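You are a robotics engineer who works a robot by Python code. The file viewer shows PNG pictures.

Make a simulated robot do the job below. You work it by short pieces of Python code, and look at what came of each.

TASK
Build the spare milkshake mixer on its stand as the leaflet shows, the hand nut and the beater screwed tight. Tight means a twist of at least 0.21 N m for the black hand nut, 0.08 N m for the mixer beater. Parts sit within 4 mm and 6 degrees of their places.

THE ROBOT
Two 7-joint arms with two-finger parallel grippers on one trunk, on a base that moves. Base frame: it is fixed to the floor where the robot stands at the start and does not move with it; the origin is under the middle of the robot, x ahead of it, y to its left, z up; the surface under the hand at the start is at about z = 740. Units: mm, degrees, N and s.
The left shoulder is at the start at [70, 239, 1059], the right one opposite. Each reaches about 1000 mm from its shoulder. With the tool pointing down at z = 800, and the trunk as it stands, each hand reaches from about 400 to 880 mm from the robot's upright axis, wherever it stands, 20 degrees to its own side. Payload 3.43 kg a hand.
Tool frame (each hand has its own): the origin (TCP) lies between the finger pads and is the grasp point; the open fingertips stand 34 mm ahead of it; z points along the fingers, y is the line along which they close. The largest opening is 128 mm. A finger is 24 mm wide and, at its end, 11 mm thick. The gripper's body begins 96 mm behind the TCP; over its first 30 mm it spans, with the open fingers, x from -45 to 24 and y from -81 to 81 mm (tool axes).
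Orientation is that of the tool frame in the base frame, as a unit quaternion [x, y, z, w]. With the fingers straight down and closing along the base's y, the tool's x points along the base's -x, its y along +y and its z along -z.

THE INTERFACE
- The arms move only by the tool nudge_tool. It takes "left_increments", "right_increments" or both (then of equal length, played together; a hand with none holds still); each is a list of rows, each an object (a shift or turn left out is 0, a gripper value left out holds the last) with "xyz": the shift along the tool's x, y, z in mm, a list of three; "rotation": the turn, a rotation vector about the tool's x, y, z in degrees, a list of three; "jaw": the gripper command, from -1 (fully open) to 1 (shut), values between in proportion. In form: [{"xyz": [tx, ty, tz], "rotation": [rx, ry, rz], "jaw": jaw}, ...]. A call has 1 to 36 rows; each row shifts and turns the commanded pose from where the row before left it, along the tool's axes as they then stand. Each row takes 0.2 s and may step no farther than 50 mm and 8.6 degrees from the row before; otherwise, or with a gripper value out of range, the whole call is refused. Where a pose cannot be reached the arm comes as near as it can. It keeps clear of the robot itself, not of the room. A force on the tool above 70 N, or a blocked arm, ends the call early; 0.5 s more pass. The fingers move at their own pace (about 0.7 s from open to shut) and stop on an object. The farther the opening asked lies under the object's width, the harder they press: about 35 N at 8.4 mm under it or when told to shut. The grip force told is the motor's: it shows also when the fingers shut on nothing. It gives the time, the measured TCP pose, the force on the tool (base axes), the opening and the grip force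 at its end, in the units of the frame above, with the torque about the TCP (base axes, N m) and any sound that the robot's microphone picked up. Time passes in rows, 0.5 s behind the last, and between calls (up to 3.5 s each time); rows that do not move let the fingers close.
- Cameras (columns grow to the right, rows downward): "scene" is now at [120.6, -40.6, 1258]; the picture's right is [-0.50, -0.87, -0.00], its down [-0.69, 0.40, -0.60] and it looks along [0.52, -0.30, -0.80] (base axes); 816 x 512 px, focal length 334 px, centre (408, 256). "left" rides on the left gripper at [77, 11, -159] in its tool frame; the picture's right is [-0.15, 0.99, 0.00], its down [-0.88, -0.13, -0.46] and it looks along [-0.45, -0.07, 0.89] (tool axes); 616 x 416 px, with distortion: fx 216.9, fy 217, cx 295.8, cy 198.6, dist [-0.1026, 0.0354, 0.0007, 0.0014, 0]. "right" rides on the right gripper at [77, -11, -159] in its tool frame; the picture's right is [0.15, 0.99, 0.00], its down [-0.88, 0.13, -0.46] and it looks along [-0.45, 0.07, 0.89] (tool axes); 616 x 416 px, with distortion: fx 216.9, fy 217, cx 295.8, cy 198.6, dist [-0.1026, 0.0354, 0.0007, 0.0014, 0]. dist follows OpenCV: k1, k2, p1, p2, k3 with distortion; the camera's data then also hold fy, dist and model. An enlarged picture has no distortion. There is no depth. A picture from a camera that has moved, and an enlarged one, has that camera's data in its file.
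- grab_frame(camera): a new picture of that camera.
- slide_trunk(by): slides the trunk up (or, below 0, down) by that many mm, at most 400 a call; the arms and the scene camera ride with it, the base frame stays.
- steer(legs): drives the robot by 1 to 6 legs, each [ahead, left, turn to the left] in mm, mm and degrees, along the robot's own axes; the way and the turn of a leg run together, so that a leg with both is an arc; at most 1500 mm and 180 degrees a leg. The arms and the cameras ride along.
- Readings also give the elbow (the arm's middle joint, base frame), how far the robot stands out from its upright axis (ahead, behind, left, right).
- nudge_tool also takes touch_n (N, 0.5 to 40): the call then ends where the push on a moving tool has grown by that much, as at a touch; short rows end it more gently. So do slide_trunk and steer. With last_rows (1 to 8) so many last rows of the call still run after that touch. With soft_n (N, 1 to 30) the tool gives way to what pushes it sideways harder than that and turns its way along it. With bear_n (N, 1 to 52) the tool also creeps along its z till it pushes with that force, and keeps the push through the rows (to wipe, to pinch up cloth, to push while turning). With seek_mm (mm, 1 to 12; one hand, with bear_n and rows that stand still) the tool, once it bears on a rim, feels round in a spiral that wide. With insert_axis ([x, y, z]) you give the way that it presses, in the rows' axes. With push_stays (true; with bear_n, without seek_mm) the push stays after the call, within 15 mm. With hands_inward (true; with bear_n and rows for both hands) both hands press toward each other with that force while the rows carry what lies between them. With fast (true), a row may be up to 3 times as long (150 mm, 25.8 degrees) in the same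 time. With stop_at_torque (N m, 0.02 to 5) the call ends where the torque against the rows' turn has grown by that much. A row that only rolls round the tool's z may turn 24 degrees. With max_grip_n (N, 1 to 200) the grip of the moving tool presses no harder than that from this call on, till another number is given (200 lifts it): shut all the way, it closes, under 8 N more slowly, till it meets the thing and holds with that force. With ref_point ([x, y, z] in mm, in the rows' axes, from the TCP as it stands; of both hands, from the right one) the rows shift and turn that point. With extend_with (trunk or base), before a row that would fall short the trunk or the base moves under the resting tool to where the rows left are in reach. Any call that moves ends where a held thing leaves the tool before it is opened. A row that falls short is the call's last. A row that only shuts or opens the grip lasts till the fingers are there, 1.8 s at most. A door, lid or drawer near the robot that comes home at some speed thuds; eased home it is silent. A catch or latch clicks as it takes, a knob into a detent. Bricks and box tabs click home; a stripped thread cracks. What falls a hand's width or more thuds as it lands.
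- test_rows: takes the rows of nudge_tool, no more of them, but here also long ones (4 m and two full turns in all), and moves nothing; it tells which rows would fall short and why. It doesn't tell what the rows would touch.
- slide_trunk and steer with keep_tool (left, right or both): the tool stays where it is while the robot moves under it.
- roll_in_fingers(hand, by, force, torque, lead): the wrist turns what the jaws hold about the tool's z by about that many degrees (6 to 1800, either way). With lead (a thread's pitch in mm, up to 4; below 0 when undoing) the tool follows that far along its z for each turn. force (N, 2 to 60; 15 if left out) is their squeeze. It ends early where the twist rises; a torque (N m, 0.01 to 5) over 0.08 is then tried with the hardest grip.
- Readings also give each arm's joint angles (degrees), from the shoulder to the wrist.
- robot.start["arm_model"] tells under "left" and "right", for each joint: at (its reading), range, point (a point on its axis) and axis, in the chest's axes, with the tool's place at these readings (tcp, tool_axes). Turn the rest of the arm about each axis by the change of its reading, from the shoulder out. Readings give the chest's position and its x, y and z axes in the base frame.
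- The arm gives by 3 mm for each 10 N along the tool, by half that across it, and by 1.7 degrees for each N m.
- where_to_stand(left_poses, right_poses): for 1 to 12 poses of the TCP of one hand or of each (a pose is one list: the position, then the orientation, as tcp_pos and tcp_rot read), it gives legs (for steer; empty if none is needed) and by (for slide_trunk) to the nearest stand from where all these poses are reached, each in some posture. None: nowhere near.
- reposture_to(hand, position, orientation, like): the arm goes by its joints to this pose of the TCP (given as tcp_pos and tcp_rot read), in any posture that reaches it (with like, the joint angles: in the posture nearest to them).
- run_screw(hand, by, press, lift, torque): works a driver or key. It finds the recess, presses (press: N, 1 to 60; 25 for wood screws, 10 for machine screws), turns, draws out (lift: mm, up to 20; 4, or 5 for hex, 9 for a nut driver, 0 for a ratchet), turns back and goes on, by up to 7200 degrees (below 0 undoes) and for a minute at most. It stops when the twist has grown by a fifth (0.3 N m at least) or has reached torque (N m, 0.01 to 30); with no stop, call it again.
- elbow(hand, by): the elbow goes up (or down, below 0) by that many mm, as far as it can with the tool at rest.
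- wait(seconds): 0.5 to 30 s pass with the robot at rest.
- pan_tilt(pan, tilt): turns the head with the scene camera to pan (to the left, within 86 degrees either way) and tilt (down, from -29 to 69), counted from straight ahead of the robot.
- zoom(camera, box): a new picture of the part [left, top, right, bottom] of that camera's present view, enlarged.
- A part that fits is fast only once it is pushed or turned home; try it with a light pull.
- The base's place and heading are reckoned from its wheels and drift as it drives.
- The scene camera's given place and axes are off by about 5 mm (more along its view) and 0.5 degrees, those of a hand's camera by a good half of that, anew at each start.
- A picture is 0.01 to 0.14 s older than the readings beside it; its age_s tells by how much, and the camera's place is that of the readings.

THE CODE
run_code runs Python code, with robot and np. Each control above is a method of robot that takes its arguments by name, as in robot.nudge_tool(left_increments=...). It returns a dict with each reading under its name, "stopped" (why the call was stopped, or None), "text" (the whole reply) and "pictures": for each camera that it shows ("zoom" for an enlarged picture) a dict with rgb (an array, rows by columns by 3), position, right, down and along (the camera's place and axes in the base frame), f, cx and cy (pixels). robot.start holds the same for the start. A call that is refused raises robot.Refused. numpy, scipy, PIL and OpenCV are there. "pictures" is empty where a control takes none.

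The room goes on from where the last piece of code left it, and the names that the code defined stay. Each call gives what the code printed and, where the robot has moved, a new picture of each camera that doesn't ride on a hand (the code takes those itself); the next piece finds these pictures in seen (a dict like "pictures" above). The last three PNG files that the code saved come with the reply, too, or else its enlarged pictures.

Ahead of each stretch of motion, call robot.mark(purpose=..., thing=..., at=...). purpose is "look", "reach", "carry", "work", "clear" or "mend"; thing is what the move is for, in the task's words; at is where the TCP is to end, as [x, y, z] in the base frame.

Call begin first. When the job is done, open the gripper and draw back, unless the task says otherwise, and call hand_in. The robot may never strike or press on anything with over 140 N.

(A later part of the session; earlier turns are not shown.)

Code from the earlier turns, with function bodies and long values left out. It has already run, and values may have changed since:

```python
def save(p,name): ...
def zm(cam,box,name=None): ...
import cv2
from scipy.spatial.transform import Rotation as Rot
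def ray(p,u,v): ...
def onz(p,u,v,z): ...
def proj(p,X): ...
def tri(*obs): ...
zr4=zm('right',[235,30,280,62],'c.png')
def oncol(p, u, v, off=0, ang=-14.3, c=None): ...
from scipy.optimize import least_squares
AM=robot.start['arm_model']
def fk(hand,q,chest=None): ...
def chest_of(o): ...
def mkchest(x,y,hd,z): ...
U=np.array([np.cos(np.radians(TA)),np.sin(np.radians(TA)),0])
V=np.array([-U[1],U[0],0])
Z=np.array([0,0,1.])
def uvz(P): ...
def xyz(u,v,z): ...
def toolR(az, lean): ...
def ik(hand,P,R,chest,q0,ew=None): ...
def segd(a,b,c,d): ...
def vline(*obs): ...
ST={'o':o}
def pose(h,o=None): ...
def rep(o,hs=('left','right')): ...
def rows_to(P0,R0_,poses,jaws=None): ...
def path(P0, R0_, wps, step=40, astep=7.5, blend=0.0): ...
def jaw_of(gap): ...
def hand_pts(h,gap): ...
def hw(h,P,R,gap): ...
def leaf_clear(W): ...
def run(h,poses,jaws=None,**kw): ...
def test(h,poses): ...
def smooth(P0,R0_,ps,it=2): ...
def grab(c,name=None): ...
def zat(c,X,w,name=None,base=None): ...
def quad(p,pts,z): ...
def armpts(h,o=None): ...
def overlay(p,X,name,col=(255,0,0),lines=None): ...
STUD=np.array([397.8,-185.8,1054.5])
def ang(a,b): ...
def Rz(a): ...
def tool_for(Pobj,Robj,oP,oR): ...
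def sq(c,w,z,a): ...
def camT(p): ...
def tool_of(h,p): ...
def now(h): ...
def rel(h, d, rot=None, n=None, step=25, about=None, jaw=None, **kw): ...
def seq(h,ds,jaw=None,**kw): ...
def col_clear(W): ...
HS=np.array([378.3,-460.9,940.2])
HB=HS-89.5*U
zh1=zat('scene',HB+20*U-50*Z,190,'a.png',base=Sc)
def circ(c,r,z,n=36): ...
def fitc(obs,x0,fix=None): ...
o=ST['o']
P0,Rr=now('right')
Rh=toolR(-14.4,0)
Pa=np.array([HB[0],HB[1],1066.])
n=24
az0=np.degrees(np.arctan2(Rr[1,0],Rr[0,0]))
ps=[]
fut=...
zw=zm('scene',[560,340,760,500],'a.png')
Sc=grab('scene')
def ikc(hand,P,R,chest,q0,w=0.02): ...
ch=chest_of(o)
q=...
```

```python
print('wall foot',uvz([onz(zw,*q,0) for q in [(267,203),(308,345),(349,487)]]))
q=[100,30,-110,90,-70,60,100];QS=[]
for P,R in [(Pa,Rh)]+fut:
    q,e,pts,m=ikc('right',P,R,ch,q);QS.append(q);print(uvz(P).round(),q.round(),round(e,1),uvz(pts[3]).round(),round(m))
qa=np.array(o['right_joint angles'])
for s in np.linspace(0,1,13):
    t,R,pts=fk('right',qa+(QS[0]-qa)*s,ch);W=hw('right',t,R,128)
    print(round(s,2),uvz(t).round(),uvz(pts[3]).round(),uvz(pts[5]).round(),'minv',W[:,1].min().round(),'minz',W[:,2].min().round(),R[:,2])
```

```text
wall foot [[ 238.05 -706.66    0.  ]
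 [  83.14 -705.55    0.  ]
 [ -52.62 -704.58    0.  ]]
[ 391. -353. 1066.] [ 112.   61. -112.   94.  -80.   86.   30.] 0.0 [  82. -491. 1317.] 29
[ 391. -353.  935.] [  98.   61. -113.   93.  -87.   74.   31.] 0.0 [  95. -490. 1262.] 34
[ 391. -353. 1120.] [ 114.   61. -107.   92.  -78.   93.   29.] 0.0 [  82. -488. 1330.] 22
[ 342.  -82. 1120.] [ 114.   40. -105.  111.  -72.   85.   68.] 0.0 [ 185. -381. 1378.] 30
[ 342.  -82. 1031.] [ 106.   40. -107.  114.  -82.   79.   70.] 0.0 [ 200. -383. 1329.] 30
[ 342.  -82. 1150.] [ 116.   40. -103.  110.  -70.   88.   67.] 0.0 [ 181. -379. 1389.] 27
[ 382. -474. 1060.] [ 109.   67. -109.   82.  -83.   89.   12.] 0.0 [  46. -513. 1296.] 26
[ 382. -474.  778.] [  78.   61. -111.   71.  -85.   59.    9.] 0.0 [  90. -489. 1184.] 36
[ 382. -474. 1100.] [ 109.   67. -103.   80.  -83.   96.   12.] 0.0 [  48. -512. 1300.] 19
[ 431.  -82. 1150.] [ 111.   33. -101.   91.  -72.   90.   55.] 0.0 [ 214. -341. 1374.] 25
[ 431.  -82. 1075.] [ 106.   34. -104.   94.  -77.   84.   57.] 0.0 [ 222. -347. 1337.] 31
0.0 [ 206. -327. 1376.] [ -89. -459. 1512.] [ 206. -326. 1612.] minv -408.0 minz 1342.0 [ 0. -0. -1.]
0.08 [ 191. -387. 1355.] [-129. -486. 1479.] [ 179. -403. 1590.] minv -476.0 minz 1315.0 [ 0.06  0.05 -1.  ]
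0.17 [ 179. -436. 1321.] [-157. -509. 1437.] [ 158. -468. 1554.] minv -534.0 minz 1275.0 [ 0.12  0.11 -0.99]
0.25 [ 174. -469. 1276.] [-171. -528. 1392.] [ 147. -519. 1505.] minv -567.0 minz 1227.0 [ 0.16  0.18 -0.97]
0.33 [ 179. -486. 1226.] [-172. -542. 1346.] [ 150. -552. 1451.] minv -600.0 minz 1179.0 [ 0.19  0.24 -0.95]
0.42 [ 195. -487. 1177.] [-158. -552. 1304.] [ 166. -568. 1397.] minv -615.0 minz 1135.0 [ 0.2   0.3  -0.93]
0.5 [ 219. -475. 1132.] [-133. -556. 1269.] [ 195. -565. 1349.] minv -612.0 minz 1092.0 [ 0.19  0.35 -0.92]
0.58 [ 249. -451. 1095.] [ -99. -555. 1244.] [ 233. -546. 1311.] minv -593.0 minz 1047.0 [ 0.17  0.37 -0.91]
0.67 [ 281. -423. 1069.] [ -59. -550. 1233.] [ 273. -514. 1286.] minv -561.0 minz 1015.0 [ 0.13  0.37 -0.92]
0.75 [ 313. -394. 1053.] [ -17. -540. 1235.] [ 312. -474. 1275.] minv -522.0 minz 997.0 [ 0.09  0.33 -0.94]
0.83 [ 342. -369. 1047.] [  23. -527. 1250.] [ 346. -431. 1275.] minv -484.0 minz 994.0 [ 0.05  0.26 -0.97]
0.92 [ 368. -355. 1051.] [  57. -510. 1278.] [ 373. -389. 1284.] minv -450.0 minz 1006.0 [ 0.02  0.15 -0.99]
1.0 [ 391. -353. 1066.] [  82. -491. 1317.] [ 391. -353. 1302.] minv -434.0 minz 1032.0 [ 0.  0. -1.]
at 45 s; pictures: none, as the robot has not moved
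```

```python
Pa=np.array([HB[0],HB[1],1135.])
robot.mark(purpose='reach',thing='motor head',at=[float(x) for x in Pa])
o=robot.reposture_to(hand='right',position=[float(x) for x in Pa],orientation=[float(x) for x in Rot.from_matrix(Rh).as_quat()],like=[115,60,-107,92,-77,94,29]);rep(o)
Rr1=grab('right','a.png')
zh3=zat('right',HB+40*U,130,'b.png',base=Rr1)
```

```text
t 51.4 stopped None base [-167.4, 156.8, -14.7] chest z 1239.8
left uvz [303.75  90.53 943.6 ] F(uvz) [-0.24 -0.68 -0.1 ] T [0.02, -0.01, -0.01] gap 58.3 grip 0.1
   q [48.0, 36.2, -74.8, 135.7, -161.6, 61.5, 46.7] elbow uvz [ 154.  573. 1003.]
right uvz [ 391.56 -353.54 1134.8 ] F(uvz) [-0.17 -0.15  0.  ] T [-0.01, 0.03, -0.01] gap 127.7 grip 0.0
   q [114.9, 60.7, -105.3, 91.8, -77.7, 96.0, 29.3] elbow uvz [  82. -490. 1330.]
at 51 s; pictures: scene, a.png, b.png
```

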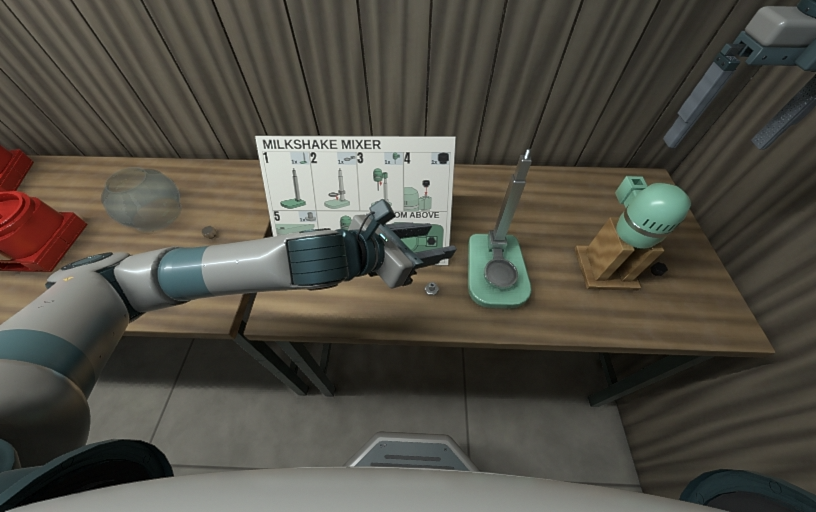

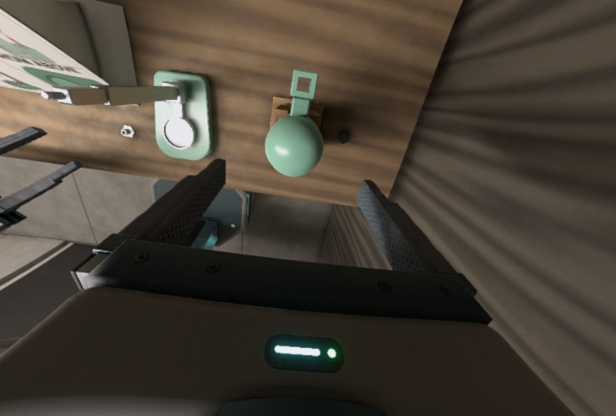

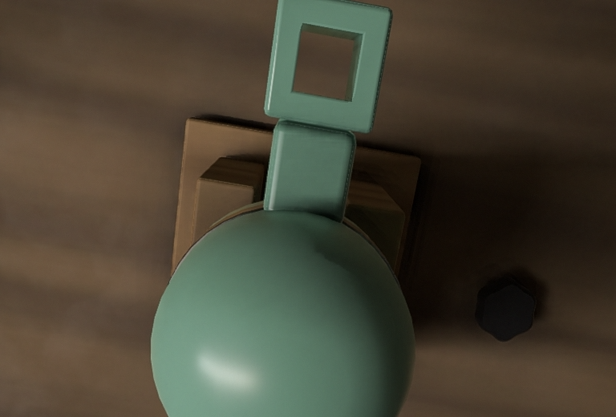

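```python
print(quad(zh3,[(302,23),(363,33),(353,102),(292,91)],940.2),HS)
NUT=np.array([253.1,-553.6,765])
zn1=zat('right',NUT,36,'a.png',base=Rr1)
zf=zm('right',[190,120,410,260])
P0,Rr=tool_of('right',zf)
g=127.7/2
F=np.array([[12,-g,34],[-12,-g,34],[12,g,34],[-12,g,34]],float)
print(proj(zf,F@Rr.T+P0));overlay(zf,F@Rr.T+P0,'b.png')
zr9=zat('right',STUD,70,'c.png',base=Rr1);print(proj(zr9,STUD))
```

```text
(array([ 375.46, -459.13,  940.2 ]), array([19.54, 19.72, 20.15, 19.36]), np.float64(-14.205277861518997)) [ 378.3 -460.9  940.2]
[[116.78 124.48]
 [116.21 189.01]
 [480.28 176.1 ]
 [461.73 235.56]]
[[296.35 206.63]]
at 51 s; pictures: a.png, b.png, c.png
```

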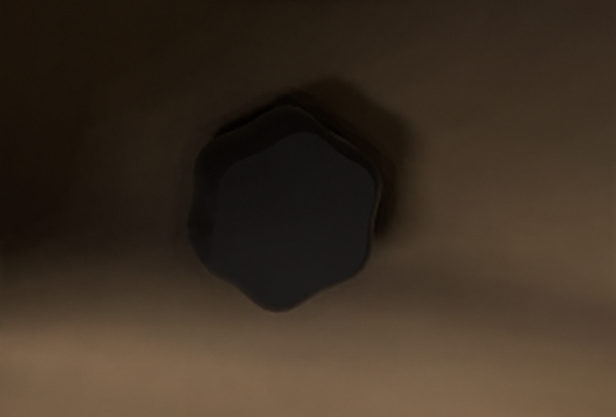

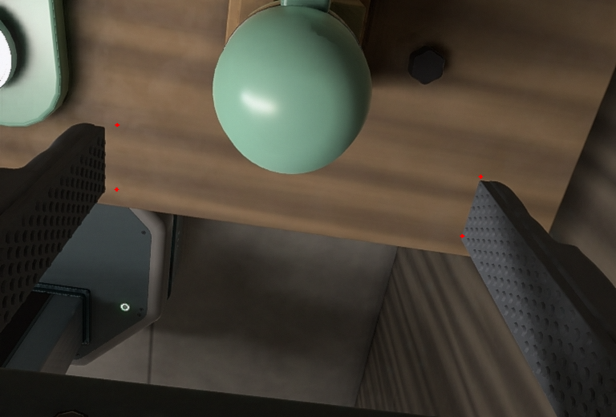

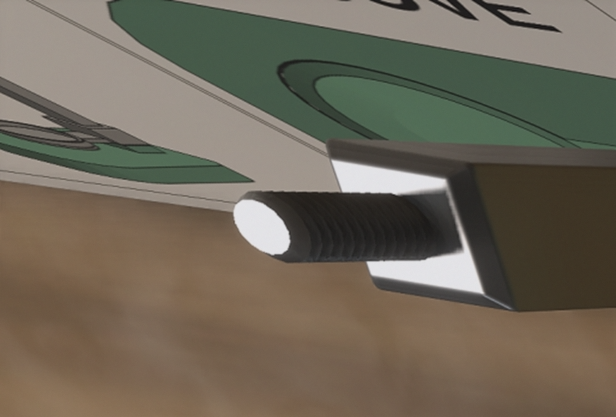

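```python
HS=np.array([376.5,-461.5,940.2]);HB=HS-89.5*U
Pa=np.array([HB[0],HB[1],934.]);Rh=toolR(-14.3,0)
robot.mark(purpose='reach',thing='motor head',at=[float(x) for x in Pa])
P0,Rr=now('right')
ps=path(P0,Rr,[(Pa+40*Z,Rh)],step=35)+path(Pa+40*Z,Rh,[(Pa+10*Z,Rh)],step=15)+[(Pa,Rh)]
o=robot.nudge_tool(right_increments=rows_to(P0,Rr,ps));rep(o,('right',))
Rr2=grab('right','a.png')
zh4=zm('right',[240,10,380,110],'b.png')
zs=zat('scene',HB,130,'c.png')
```

```text
t 53.5 stopped None base [-167.4, 156.8, -14.7] chest z 1239.0
right uvz [ 390.34 -353.64  934.5 ] F(uvz) [ 0.44 -0.1   0.6 ] T [0.01, 0.01, -0.01] gap 127.7 grip 0.0
   q [97.7, 61.6, -111.6, 94.8, -88.0, 74.8, 32.0] elbow uvz [  91. -494. 1262.]
  >> ["right joints allow a turn about the tool's z of: [140.0, -200.0]"]
at 53 s; pictures: scene, a.png, b.png, c.png
```

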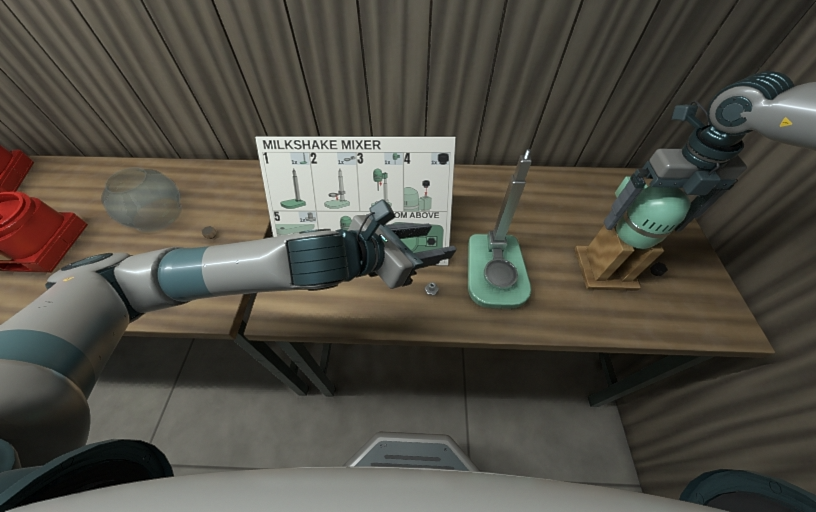

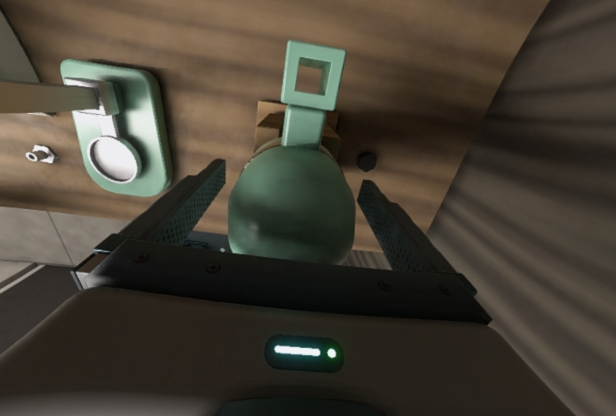

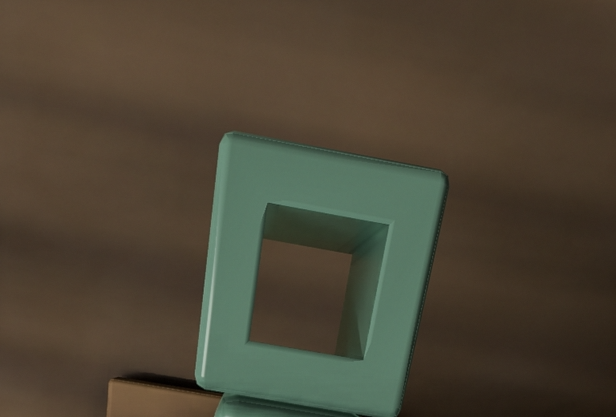

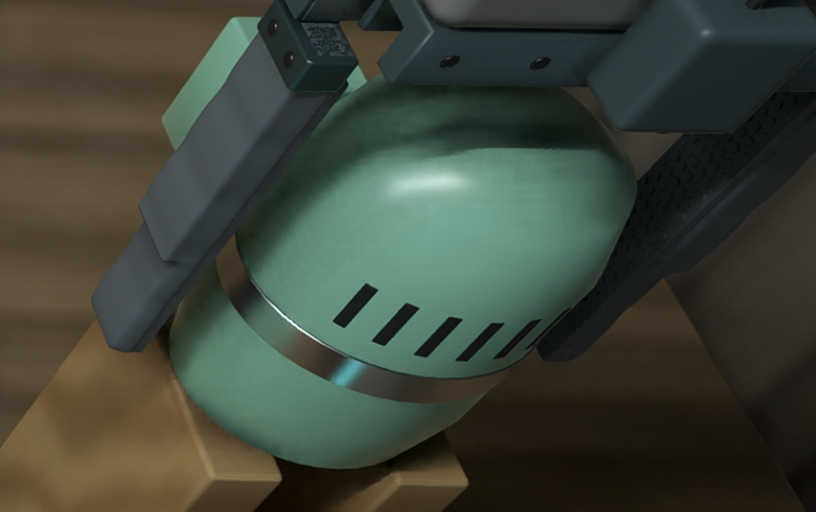

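```python
hh=[(266,203),(389,225),(363,360),(246,341)]
for z in (936,940,944): print(quad(zh4,hh,z),quad(zh3,[(302,23),(363,33),(353,102),(292,91)],z))
o=robot.nudge_tool(right_increments=[{'jaw':1}]);rep(o,('right',))
BOXH=[275,35,355,115]
zh5=zm('right',BOXH,'b.png')
```

```text
(array([ 375.13, -458.56,  936.  ]), array([20.52, 20.24, 20.81, 20.32]), np.float64(-14.915223865514843)) (array([ 375.53, -459.27,  936.  ]), array([19.77, 19.95, 20.39, 19.59]), np.float64(-14.205277861519038))
(array([ 374.95, -458.25,  940.  ]), array([20.  , 19.73, 20.28, 19.8 ]), np.float64(-14.915223865514935)) (array([ 375.46, -459.14,  940.  ]), array([19.55, 19.73, 20.16, 19.37]), np.float64(-14.205277861518962))
(array([ 374.77, -457.93,  944.  ]), array([19.48, 19.21, 19.75, 19.28]), np.float64(-14.915223865514902)) (array([ 375.39, -459.  ,  944.  ]), array([19.33, 19.51, 19.93, 19.15]), np.float64(-14.205277861518967))
t 54.4 stopped None base [-167.4, 156.8, -14.7] chest z 1239.1
right uvz [ 390.22 -353.16  934.7 ] F(uvz) [ 2.38 -0.43  0.2 ] T [0.17, 0.21, -0.05] gap 89.8 grip 34.7
   q [97.6, 61.6, -111.5, 94.8, -87.9, 74.8, 31.9] elbow uvz [  91. -494. 1262.]
  >> ["right joints allow a turn about the tool's z of: [140.0, -200.0]"]
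at 54 s; pictures: scene, b.png
```

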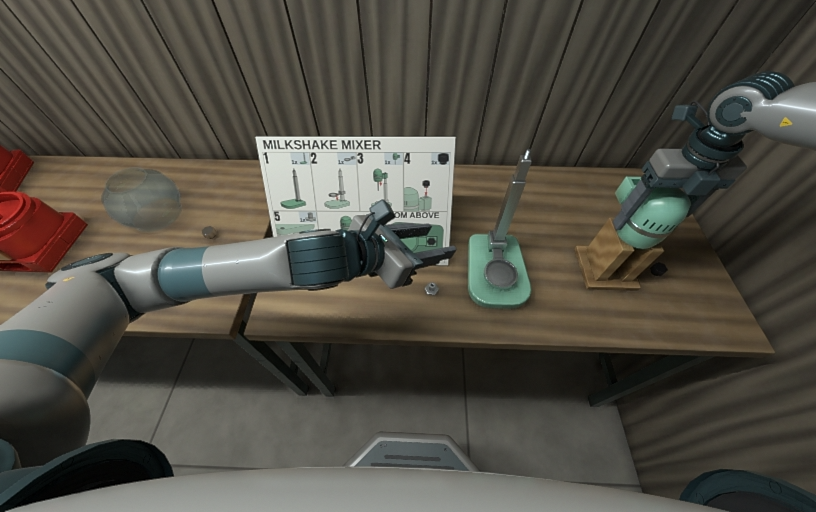

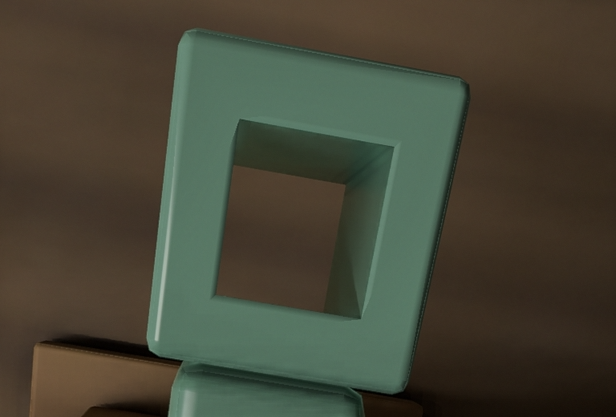

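```python
P0,Rr=now('right')
robot.mark(purpose='carry',thing='motor head',at=[float(P0[0]),float(P0[1]),float(P0[2]+150)])
o=seq('right',[[0,0,6],[0,0,14],[0,0,25],[0,0,30],[0,0,30],[0,0,25],[0,0,14],[0,0,6]])
zh6=zm('right',BOXH,'b.png')
zs=zat('scene',HB+Z*40,220,'c.png')
```

```text
t 56.5 stopped None base [-167.4, 156.8, -14.7] chest z 1242.0
right uvz [ 390.2  -354.71 1082.9 ] F(uvz) [  0.68   0.17 -11.  ] T [-0.01, 0.05, 0.02] gap 89.8 grip 35.0
   q [110.7, 62.0, -107.1, 94.5, -80.6, 90.5, 30.7] elbow uvz [  79. -491. 1316.]
  >> ["right joints allow a turn about the tool's z of: [140.0, -200.0]"]
at 56 s; pictures: scene, b.png, c.png
```

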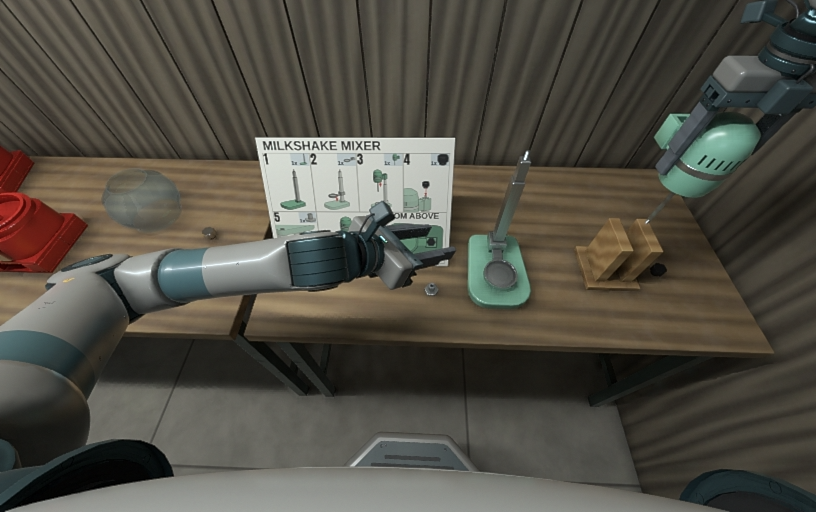

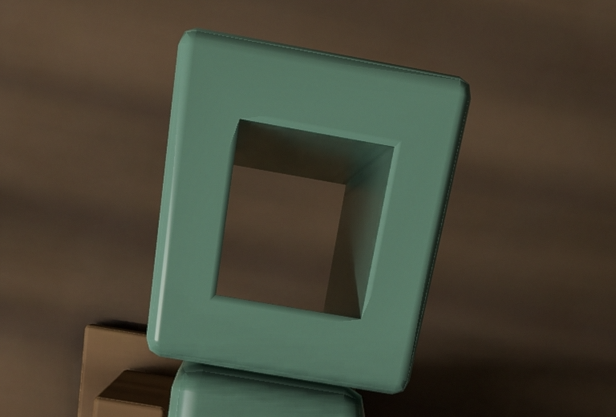

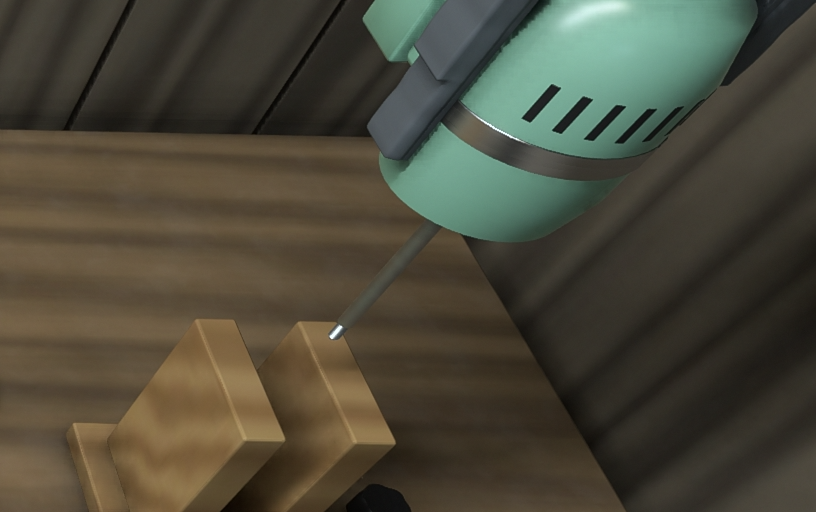

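```python
hh=[(239,119),(394,147),(361,318),(214,295)]
c,e,a=quad(zh5,hh,941.5);print(c,e,a)
print('bottom',[onz(zh5,*q,893.5) for q in [(233,165),(346,184)]],[onz(zh5,*q,941.5) for q in hh[:2]])
Pg,Rg=tool_of('right',zh5)
headP=Rg.T@(c-Pg);headR=Rg.T@Rz(a);print(headP)
print('stud by right cam',onz(zr9,262,227,1054.5))
Pa,Ra=tool_for(np.array([395.5,-184.5,1054.5+48+14]),Rz(-14.5),headP,headR);print(uvz(Pa))
P0,Rr=now('right')
ps=smooth(P0,Rr,path(P0,Rr,[(xyz(382,-310,Pa[2]+4),Ra),(Pa+4*Z-45*V+2*U,Ra)],step=32)+[(Pa+3*Z-20*V,Ra),(Pa+Z-6*V,Ra),(Pa,Ra)],1)
for P,R in ps: print(uvz(P+R@headP).round())
test('right',ps)
```

```text
[ 375.12 -458.14  941.5 ] [19.64 19.44 19.84 19.65] -14.69777422945226
bottom [array([ 386.8 , -451.32,  893.5 ]), array([ 382.09, -469.8 ,  893.5 ])] [array([ 387.06, -451.17,  941.5 ]), array([ 382.06, -470.16,  941.5 ])]
[87.82 -1.74 -7.8 ]
stud by right cam [ 396.14 -180.04 1054.5 ]
[ 341.    -82.61 1108.68]
[ 473. -331. 1105.]
[ 469. -306. 1117.]
[ 463. -278. 1120.]
[ 457. -248. 1120.]
[ 450. -217. 1120.]
[ 444. -187. 1120.]
[ 437. -156. 1120.]
[ 432. -127. 1120.]
[ 429. -104. 1119.]
[ 429.  -89. 1118.]
[ 429.  -81. 1116.]
every row is in reach
at 56 s; pictures: scene
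```

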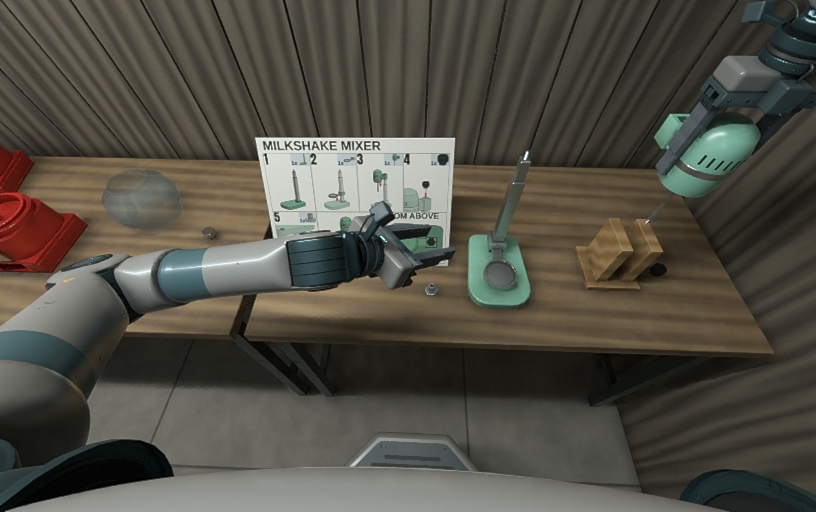

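```python
robot.mark(purpose='carry',thing='motor head',at=[float(x) for x in Pa])
o=robot.nudge_tool(right_increments=rows_to(P0,Rr,ps));rep(o,('right',))
zh7=zm('right',BOXH,'a.png')
zs=zat('scene',STUD+Z*10,120,'b.png')
P0,Rr=now('right')
zl=zat('left',P0-Z*160,70,'c.png')
```

```text
t 59.9 stopped None base [-167.4, 156.8, -14.7] chest z 1241.2
right uvz [ 342.04  -81.96 1110.5 ] F(uvz) [  0.07   0.12 -10.3 ] T [0.02, 0.03, 0.0] gap 89.8 grip 34.7
   q [112.8, 40.3, -103.2, 112.9, -73.7, 85.0, 69.1] elbow uvz [ 187. -386. 1366.]
  >> ["right joints allow a turn about the tool's z of: [120.0, -240.0]"]
at 60 s; pictures: scene, a.png, b.png, c.png
```

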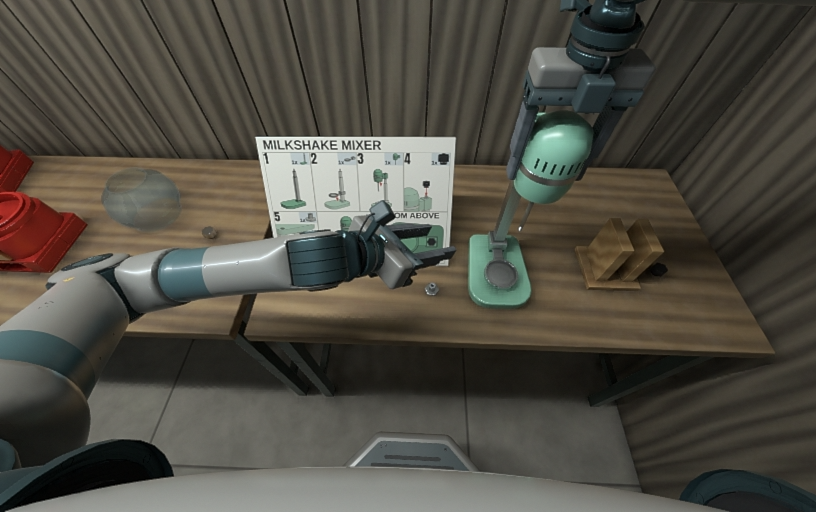

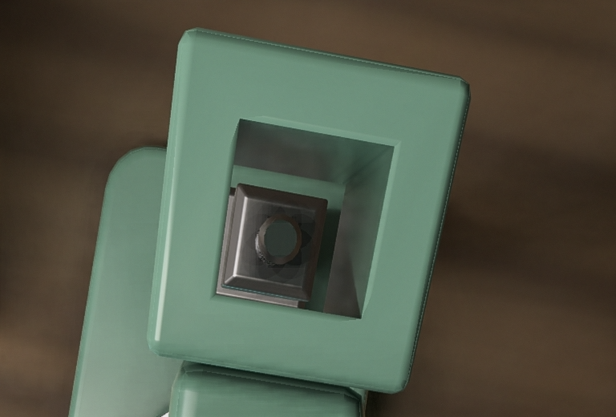

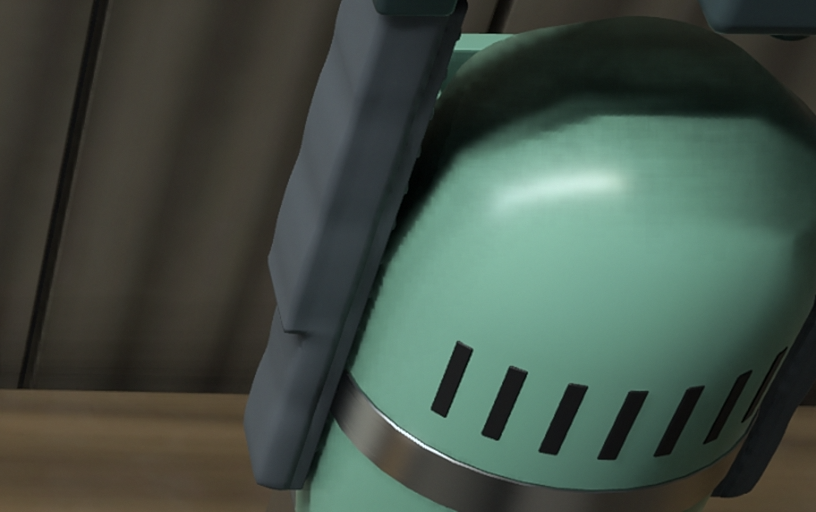

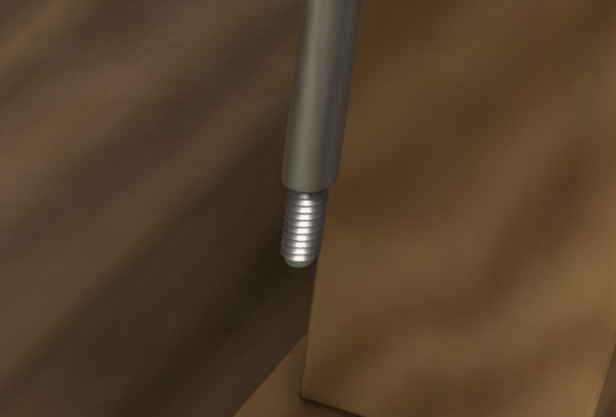

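```python
zsp=zl
P0,Rr=tool_of('right',zh7);S=P0+Rr@headP;print('sleeve',S,'bottom',S-48*(Rr@headR)[:,2],Rot.from_matrix(Rr@headR).as_euler('ZYX',degrees=True))
tc,e,ta=quad(zh7,[(236,182),(328,199),(307,302),(221,285)],1034.4);print(tc,e,ta,onz(zh7,281,238,1054.5))
```

```text
sleeve [ 394.55 -182.62 1119.01] bottom [ 394.66 -182.6  1071.01] [-14.28  -0.12   0.06]
[ 395.68 -183.5  1034.4 ] [18.52 18.58 18.05 18.26] -15.429440374132728 [ 395.62 -183.9  1054.5 ]
at 60 s; pictures: none, as the robot has not moved
```

```python
robot.mark(purpose='carry',thing='motor head',at=[float(P0[0]+1),float(P0[1]),1027.])
o=rel('right',[1.0,-1.1,-30],rot=[0,0,-0.6],about=S,step=10)
zh8=zm('right',[290,55,335,100],'a.png')
P0,Rr=tool_of('right',zh8);S=P0+Rr@headP;print('sleeve',S,'bottom',S-48*(Rr@headR)[:,2],Rot.from_matrix(Rr@headR).as_euler('ZYX',degrees=True))
```

```text
t 61.1 stopped None base [-167.4, 156.8, -14.7] chest z 1241.2
right uvz [ 343.32  -81.32 1081.1 ] F(uvz) [  0.36  -0.22 -12.  ] T [0.0, 0.07, 0.04] gap 89.8 grip 34.7
   q [110.2, 40.4, -104.3, 114.0, -77.0, 82.8, 70.6] elbow uvz [ 191. -386. 1352.]
  >> ["right joints allow a turn about the tool's z of: [100.0, -240.0]"]
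sleeve [ 395.92 -183.97 1089.62] bottom [ 396.18 -183.91 1041.63] [-14.87  -0.29   0.15]
at 61 s; pictures: scene, a.png
```

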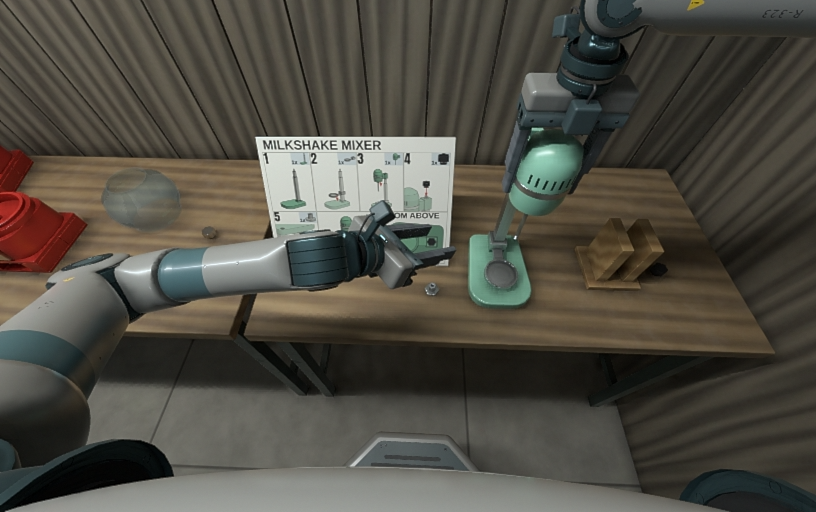

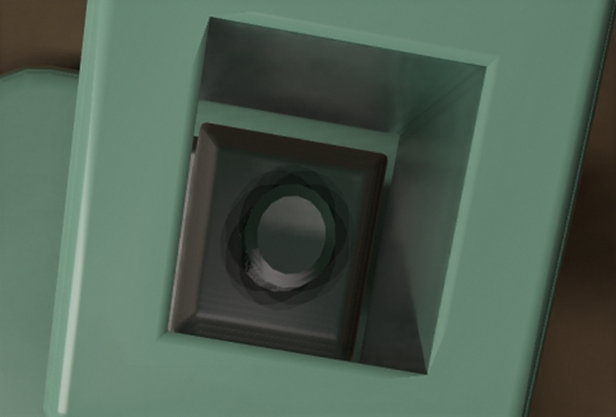

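```python
zb=S[2]-48
a,b=onz(zh8,199,100,zb),onz(zh8,398,135,zb);print('hole bottom far',a,b,ang(b,a)-90,np.linalg.norm(a-b),(a+b)/2-np.linalg.norm(a-b)/2*U)
a,b=onz(zh8,201,122,1034.4),onz(zh8,388,154,1034.4);print('tenon far',a,b,ang(b,a)-90,np.linalg.norm(a-b),(a+b)/2-np.linalg.norm(a-b)/2*U)
print('stud',onz(zh8,292,234,1054.5))
print(quad(zh8,[(210,16),(487,66),(426,375),(167,331)],S[2]))
```

```text
hole bottom far [ 407.86 -177.23 1041.62] [ 403.04 -195.4  1041.62] -14.843978484610574 18.801197342856852 [ 396.34 -183.99 1041.62]
tenon far [ 406.76 -177.44 1034.4 ] [ 402.11 -195.21 1034.4 ] -14.655294264378526 18.370594718303035 [ 395.53 -184.06 1034.4 ]
stud [ 395.6  -184.07 1054.5 ]
(array([ 395.95, -184.06, 1089.62]), array([19.62, 19.65, 19.57, 19.63]), np.float64(-15.020259358005465))
at 61 s; pictures: none, as the robot has not moved
```

```python
P0,Rr=now('right');B=P0+Rr@headP-48*Z
Q=Rot.from_rotvec(0.2*V-0.1*U+0.1*Z,degrees=True).as_matrix()
P1=B+Q@(P0-B)+np.array([-0.6,-0.05,-2]);R1=Q@Rr
ps=[(P1,R1)]+[(P1-Z*d,R1) for d in (3,6,9,14,21,29,37,44,48,51,53,55,57,59)]
o=robot.nudge_tool(right_increments=rows_to(P0,Rr,ps),touch_n=8);rep(o,('right',))
zh9=zm('right',BOXH,'a.png')
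P0,Rr=tool_of('right',zh9);S=P0+Rr@headP;print('sleeve',S,Rot.from_matrix(Rr@headR).as_euler('ZYX',degrees=True))
zl=zat('left',STUD-Z*50,140,'c.png')
```

```text
t 64.8 stopped stopped in row 14 (right hand): the force on the tool changed by as much as was asked; the commanded pose now lies on the row's line, as far along as the tool got base [-167.4, 156.8, -14.7] chest z 1240.9
right uvz [ 342.81  -81.35 1030.  ] F(uvz) [-2.25 -1.3  -7.  ] T [-0.05, -0.12, -0.05] gap 89.8 grip 35.1
   q [105.8, 40.3, -106.7, 115.3, -82.6, 79.2, 72.5] elbow uvz [ 197. -385. 1326.]
  >> ["right joints allow a turn about the tool's z of: [100.0, -240.0]", "stopped in row 14 (right hand): the force on the tool changed by as much as was asked; the commanded pose now lies on the row's line, as far along as the tool got"]
sleeve [ 394.44 -185.05 1037.43] [-15.09  -0.58  -0.1 ]
at 65 s; pictures: scene, a.png, c.png
```

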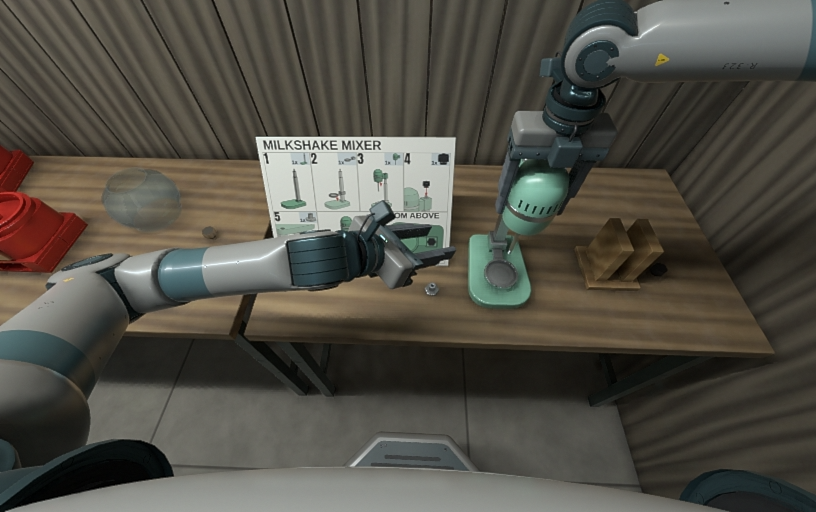

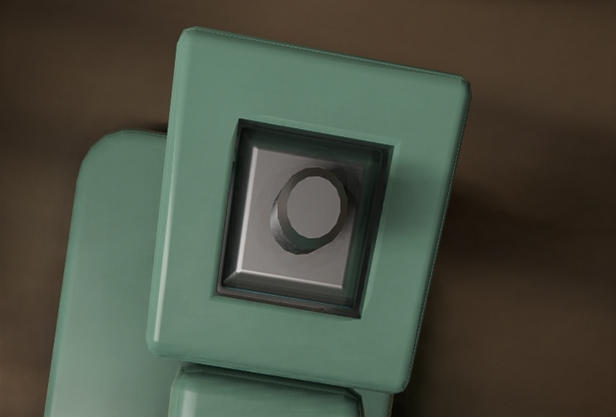

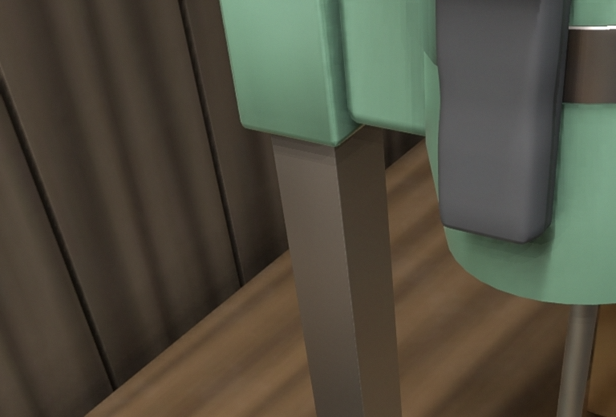

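```python
lob=[(303,131),(373,180),(363,268),(279,310),(210,262),(219,175)]
for z in(760,765,770):
    Pn=np.array([onz(zn1,*q,z) for q in lob]);c=Pn.mean(0);d=Pn-c
    print(c,np.linalg.norm(d,axis=1),np.degrees(np.angle(np.exp(6j*np.arctan2(d[:,1],d[:,0])).mean()))/6)
Pn=np.array([onz(zr4,*q,765) for q in [(299,104),(229,123),(214,211),(268,282),(343,260),(358,180)]]);print(Pn.mean(0))
print(tri((zn1,291,221),(zh1,511,444)))
zn2=zat('scene',NUT,40,'a.png')
```

```text
[ 250.26 -552.23  760.  ] [14.98 14.88 15.3  15.01 14.87 15.14] -7.417762849408092
[ 251.38 -551.25  765.  ] [14.84 14.74 15.15 14.87 14.73 15.  ] -7.417762849408116
[ 252.49 -550.27  770.  ] [14.7  14.6  15.01 14.73 14.59 14.86] -7.41776284940807
[ 253.43 -554.05  765.  ]
(array([ 254.1 , -549.02,  768.04]), [2.42, 2.42])
at 65 s; pictures: a.png
```

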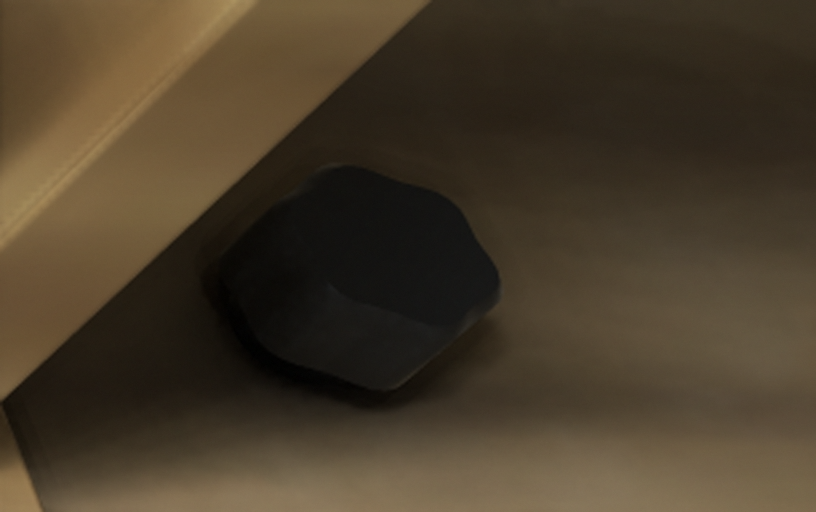

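```python
NUT=np.array([252.3,-554,765]);Rn=toolR(-7.4,0)
P0,Rr=now('right')
Pa=np.array([NUT[0],NUT[1],835.])
ps=path(P0,Rr,[(P0+15*Z,Rr),(P0+118*Z,Rr)],step=35)
n0=len(ps)
ps+=path(P0+118*Z,Rr,[(xyz(348,-140,1158),Rr),(xyz(365,-300,1120),toolR(-11,0)),(xyz(379,-440,1040),Rn),(np.array([*NUT[:2],950]),Rn),(Pa+12*Z,Rn)],step=42)+[(Pa,Rn)]
ps=ps[:n0-1]+smooth(*ps[n0-2],ps[n0-1:],1)
jw=[None]*len(ps);jw[n0+2]=jaw_of(50)
for P,R in ps: print(uvz(P).round(),end=' ')
test('right',ps)
robot.mark(purpose='clear',thing='motor head',at=[float(x) for x in ps[n0-1][0]])
o=robot.nudge_tool(right_increments=[{'jaw':jaw_of(118)}]);rep(o,('right',))
zh10=zm('right',BOXH,'a.png')
```

```text
[ 340.  -83. 1044.] [ 340.  -83. 1078.] [ 340.  -83. 1112.] [ 341.  -90. 1140.] [ 344. -111. 1152.] [ 348. -143. 1154.] [ 352. -180. 1148.] [ 356. -220. 1139.] [ 361. -260. 1130.] [ 365. -299. 1117.] [ 368. -335. 1100.] [ 372. -370. 1080.] [ 376. -405. 1060.] [ 378. -434. 1038.] [ 380. -452. 1010.] [ 381. -463.  980.] [ 381. -472.  949.] [ 381. -475.  916.] [ 381. -475.  881.] [ 381. -475.  853.] [ 381. -475.  835.] every row is in reach
t 65.9 stopped None base [-167.4, 156.9, -14.7] chest z 1241.1
right uvz [ 343.32  -81.32 1030.2 ] F(uvz) [-0.12  0.07 -0.3 ] T [0.01, -0.03, 0.0] gap 117.8 grip 0.1
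   q [105.8, 40.3, -106.6, 115.1, -82.6, 79.2, 72.5] elbow uvz [ 197. -385. 1326.]
  >> ["right joints allow a turn about the tool's z of: [100.0, -240.0]"]
at 66 s; pictures: scene, a.png
```

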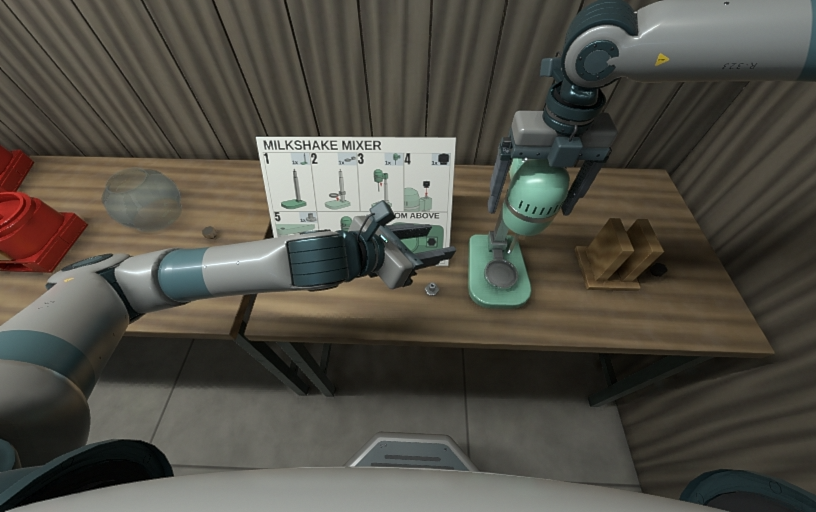

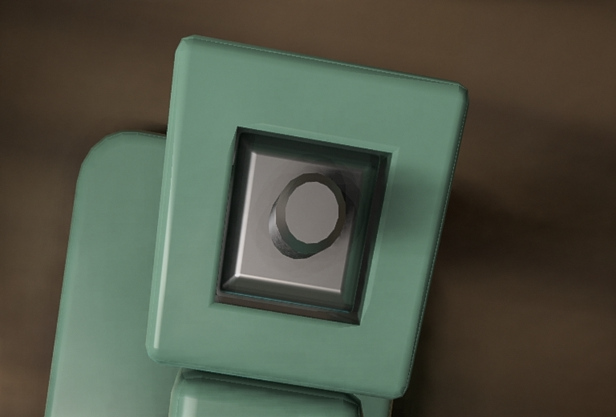

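```python
P0,Rr=now('right')
print('stud',onz(zh10,312,213,1054.5),quad(zh10,[(236,127),(392,154),(358,325),(212,302)],1037.3))
ps=path(P0,Rr,[(P0+15*Z,Rr),(P0+132*Z,Rr)],step=35)
n0=len(ps)
ps+=path(P0+132*Z,Rr,[(xyz(348,-150,1172),Rr),(xyz(365,-300,1130),toolR(-11,0)),(xyz(379,-440,1040),Rn),(np.array([*NUT[:2],950]),Rn),(Pa+12*Z,Rn)],step=42)+[(Pa,Rn)]
ps=ps[:n0-1]+smooth(*ps[n0-2],ps[n0-1:],1)
jw=[None]*len(ps);jw[n0+2]=jaw_of(50)
robot.mark(purpose='reach',thing='black hand nut',at=[float(x) for x in Pa])
o=robot.nudge_tool(right_increments=rows_to(P0,Rr,ps,jw));rep(o,('right',))
Rr3=grab('right','a.png')
zn3=zat('right',NUT+Z*15,110,'b.png',base=Rr3)
```

```text
stud [ 395.71 -184.8  1054.5 ] (array([ 395.1 , -184.72, 1037.3 ]), array([19.91, 19.67, 19.83, 19.73]), np.float64(-15.05667706651343))
t 71.4 stopped None base [-167.4, 156.8, -14.7] chest z 1242.2
right uvz [ 383.02 -475.12  834.4 ] F(uvz) [ 0.53  0.34 -0.8 ] T [-0.02, 0.01, 0.0] gap 49.7 grip 0.0
   q [86.2, 63.8, -112.3, 76.8, -85.5, 65.1, 4.7] elbow uvz [  74. -502. 1218.]
  >> ["right joints allow a turn about the tool's z of: [170.0, -170.0]"]
at 71 s; pictures: scene, a.png, b.png
```

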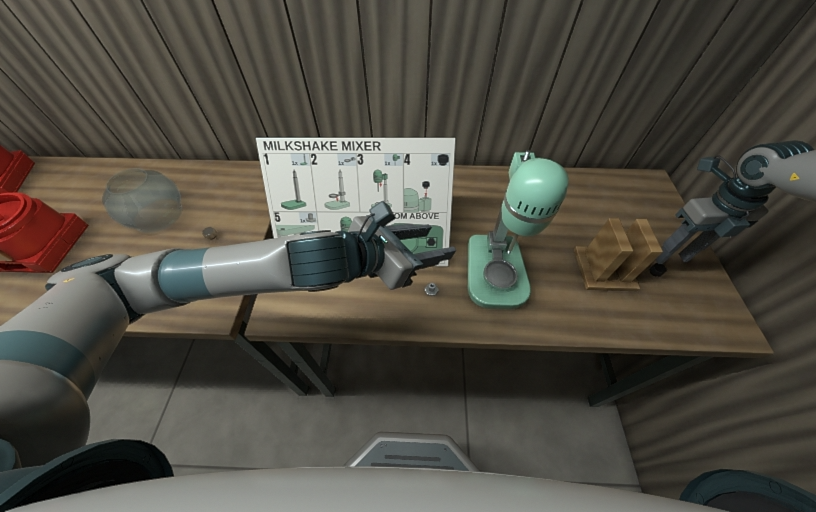

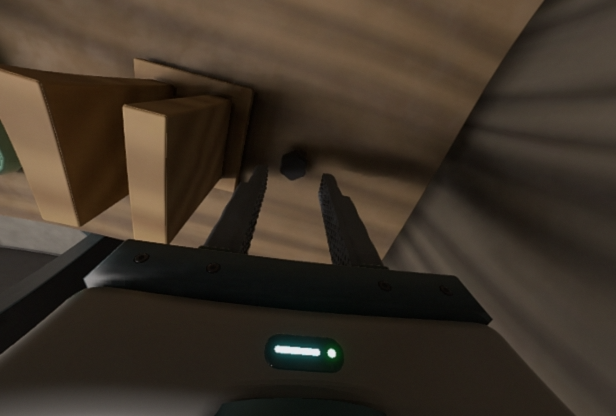

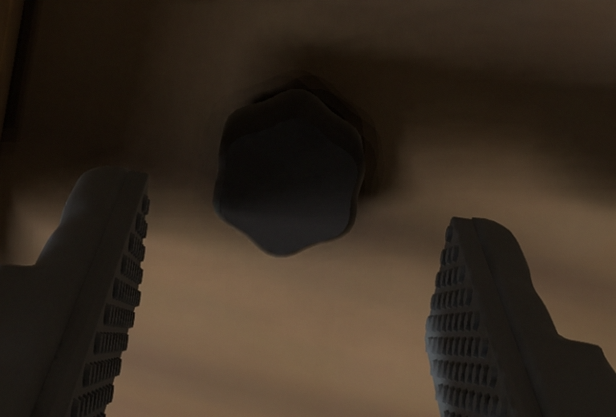

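```python
def bright(p,g=0.55,k=2,gain=1.0):
    q=dict(p);im=(255*np.clip(gain*p['rgb']/255.,0,1)**g).astype(np.uint8)
    q['rgb']=cv2.resize(im,None,fx=k,fy=k,interpolation=cv2.INTER_CUBIC)
    q['f']=p['f']*k;q['cx']=(p['cx']+.5)*k-.5;q['cy']=(p['cy']+.5)*k-.5
    if 'fy' in p:q['fy']=p['fy']*k
    return q
zn4=bright(zat('right',NUT+Z*22,90),0.6,2,3.0)
P0,Rr=tool_of('right',zn4);g=49.7/2
F=np.array([[x,y,z] for y in(-g,g) for x,z in((12,34),(-12,34),(12,0),(-12,0),(12,-30))],float)
print(proj(zn4,F@Rr.T+P0));overlay(zn4,F@Rr.T+P0,'a.png')
```

```text
[[ 272.55  281.28]
 [ 240.48  597.35]
 [ 214.2   464.67]
 [ 180.26  822.42]
 [ 142.43  690.28]
 [ 982.9   382.13]
 [ 915.72  688.31]
 [1048.86  579.54]
 [ 966.86  924.22]
 [1129.5   820.87]]
at 71 s; pictures: a.png
```

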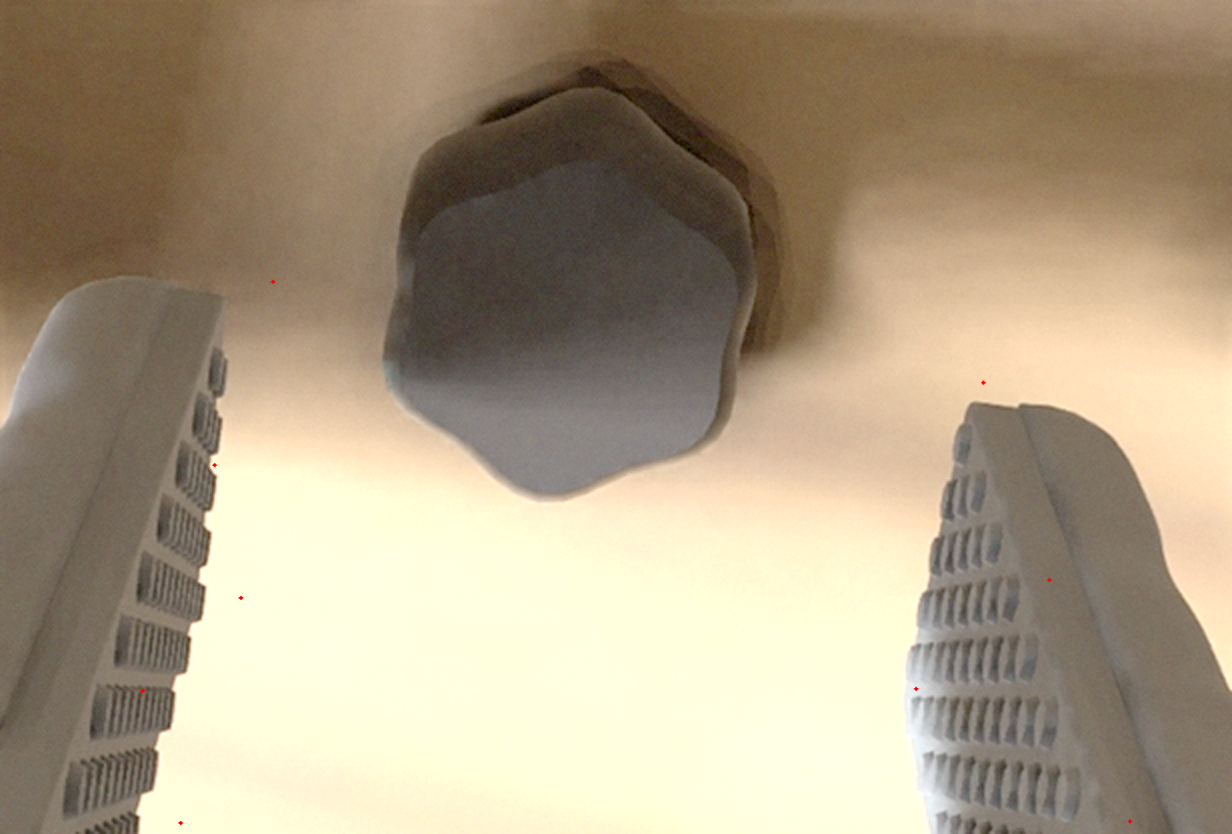

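```python
lob=[(593,160),(734,262),(706,438),(551,492),(405,398),(423,226)]
for z in(760,765,770):
    Pn=np.array([onz(zn4,*q,z) for q in lob]);c=Pn.mean(0);d=Pn-c
    print(c,Rr.T@(c-P0),np.linalg.norm(d,axis=1),np.degrees(np.angle(np.exp(6j*np.arctan2(d[:,1],d[:,0])).mean()))/6)
print(Rot.from_matrix(Rr).as_euler('ZYX',degrees=True))
print('lower edge lobe',oncol(zn4,590,88,15.8,ang=-7.4,c=c[:2]-[1.2,0]))
print('cheek',uvz([onz(Rr3,*q,877) for q in [(163,110),(166,243)]]))
```

```text
[ 249.63 -550.08  760.  ] [-2.28 -2.69 73.79] [14.78 14.94 14.98 14.52 15.03 14.97] -6.346808411079309
[ 251.42 -550.12  765.  ] [-0.55 -2.88 68.77] [14.46 14.61 14.66 14.21 14.71 14.65] -6.3468084110792935
[ 253.21 -550.16  770.  ] [ 1.17 -3.08 63.75] [14.15 14.29 14.33 13.9  14.38 14.33] -6.34680841107929
[  -7.48    0.65 -179.96]
lower edge lobe [ 267.77 -551.53  751.  ]
cheek [[ 432.15 -388.07  877.  ]
 [ 341.71 -388.95  877.  ]]
at 71 s; pictures: none, as the robot has not moved
```

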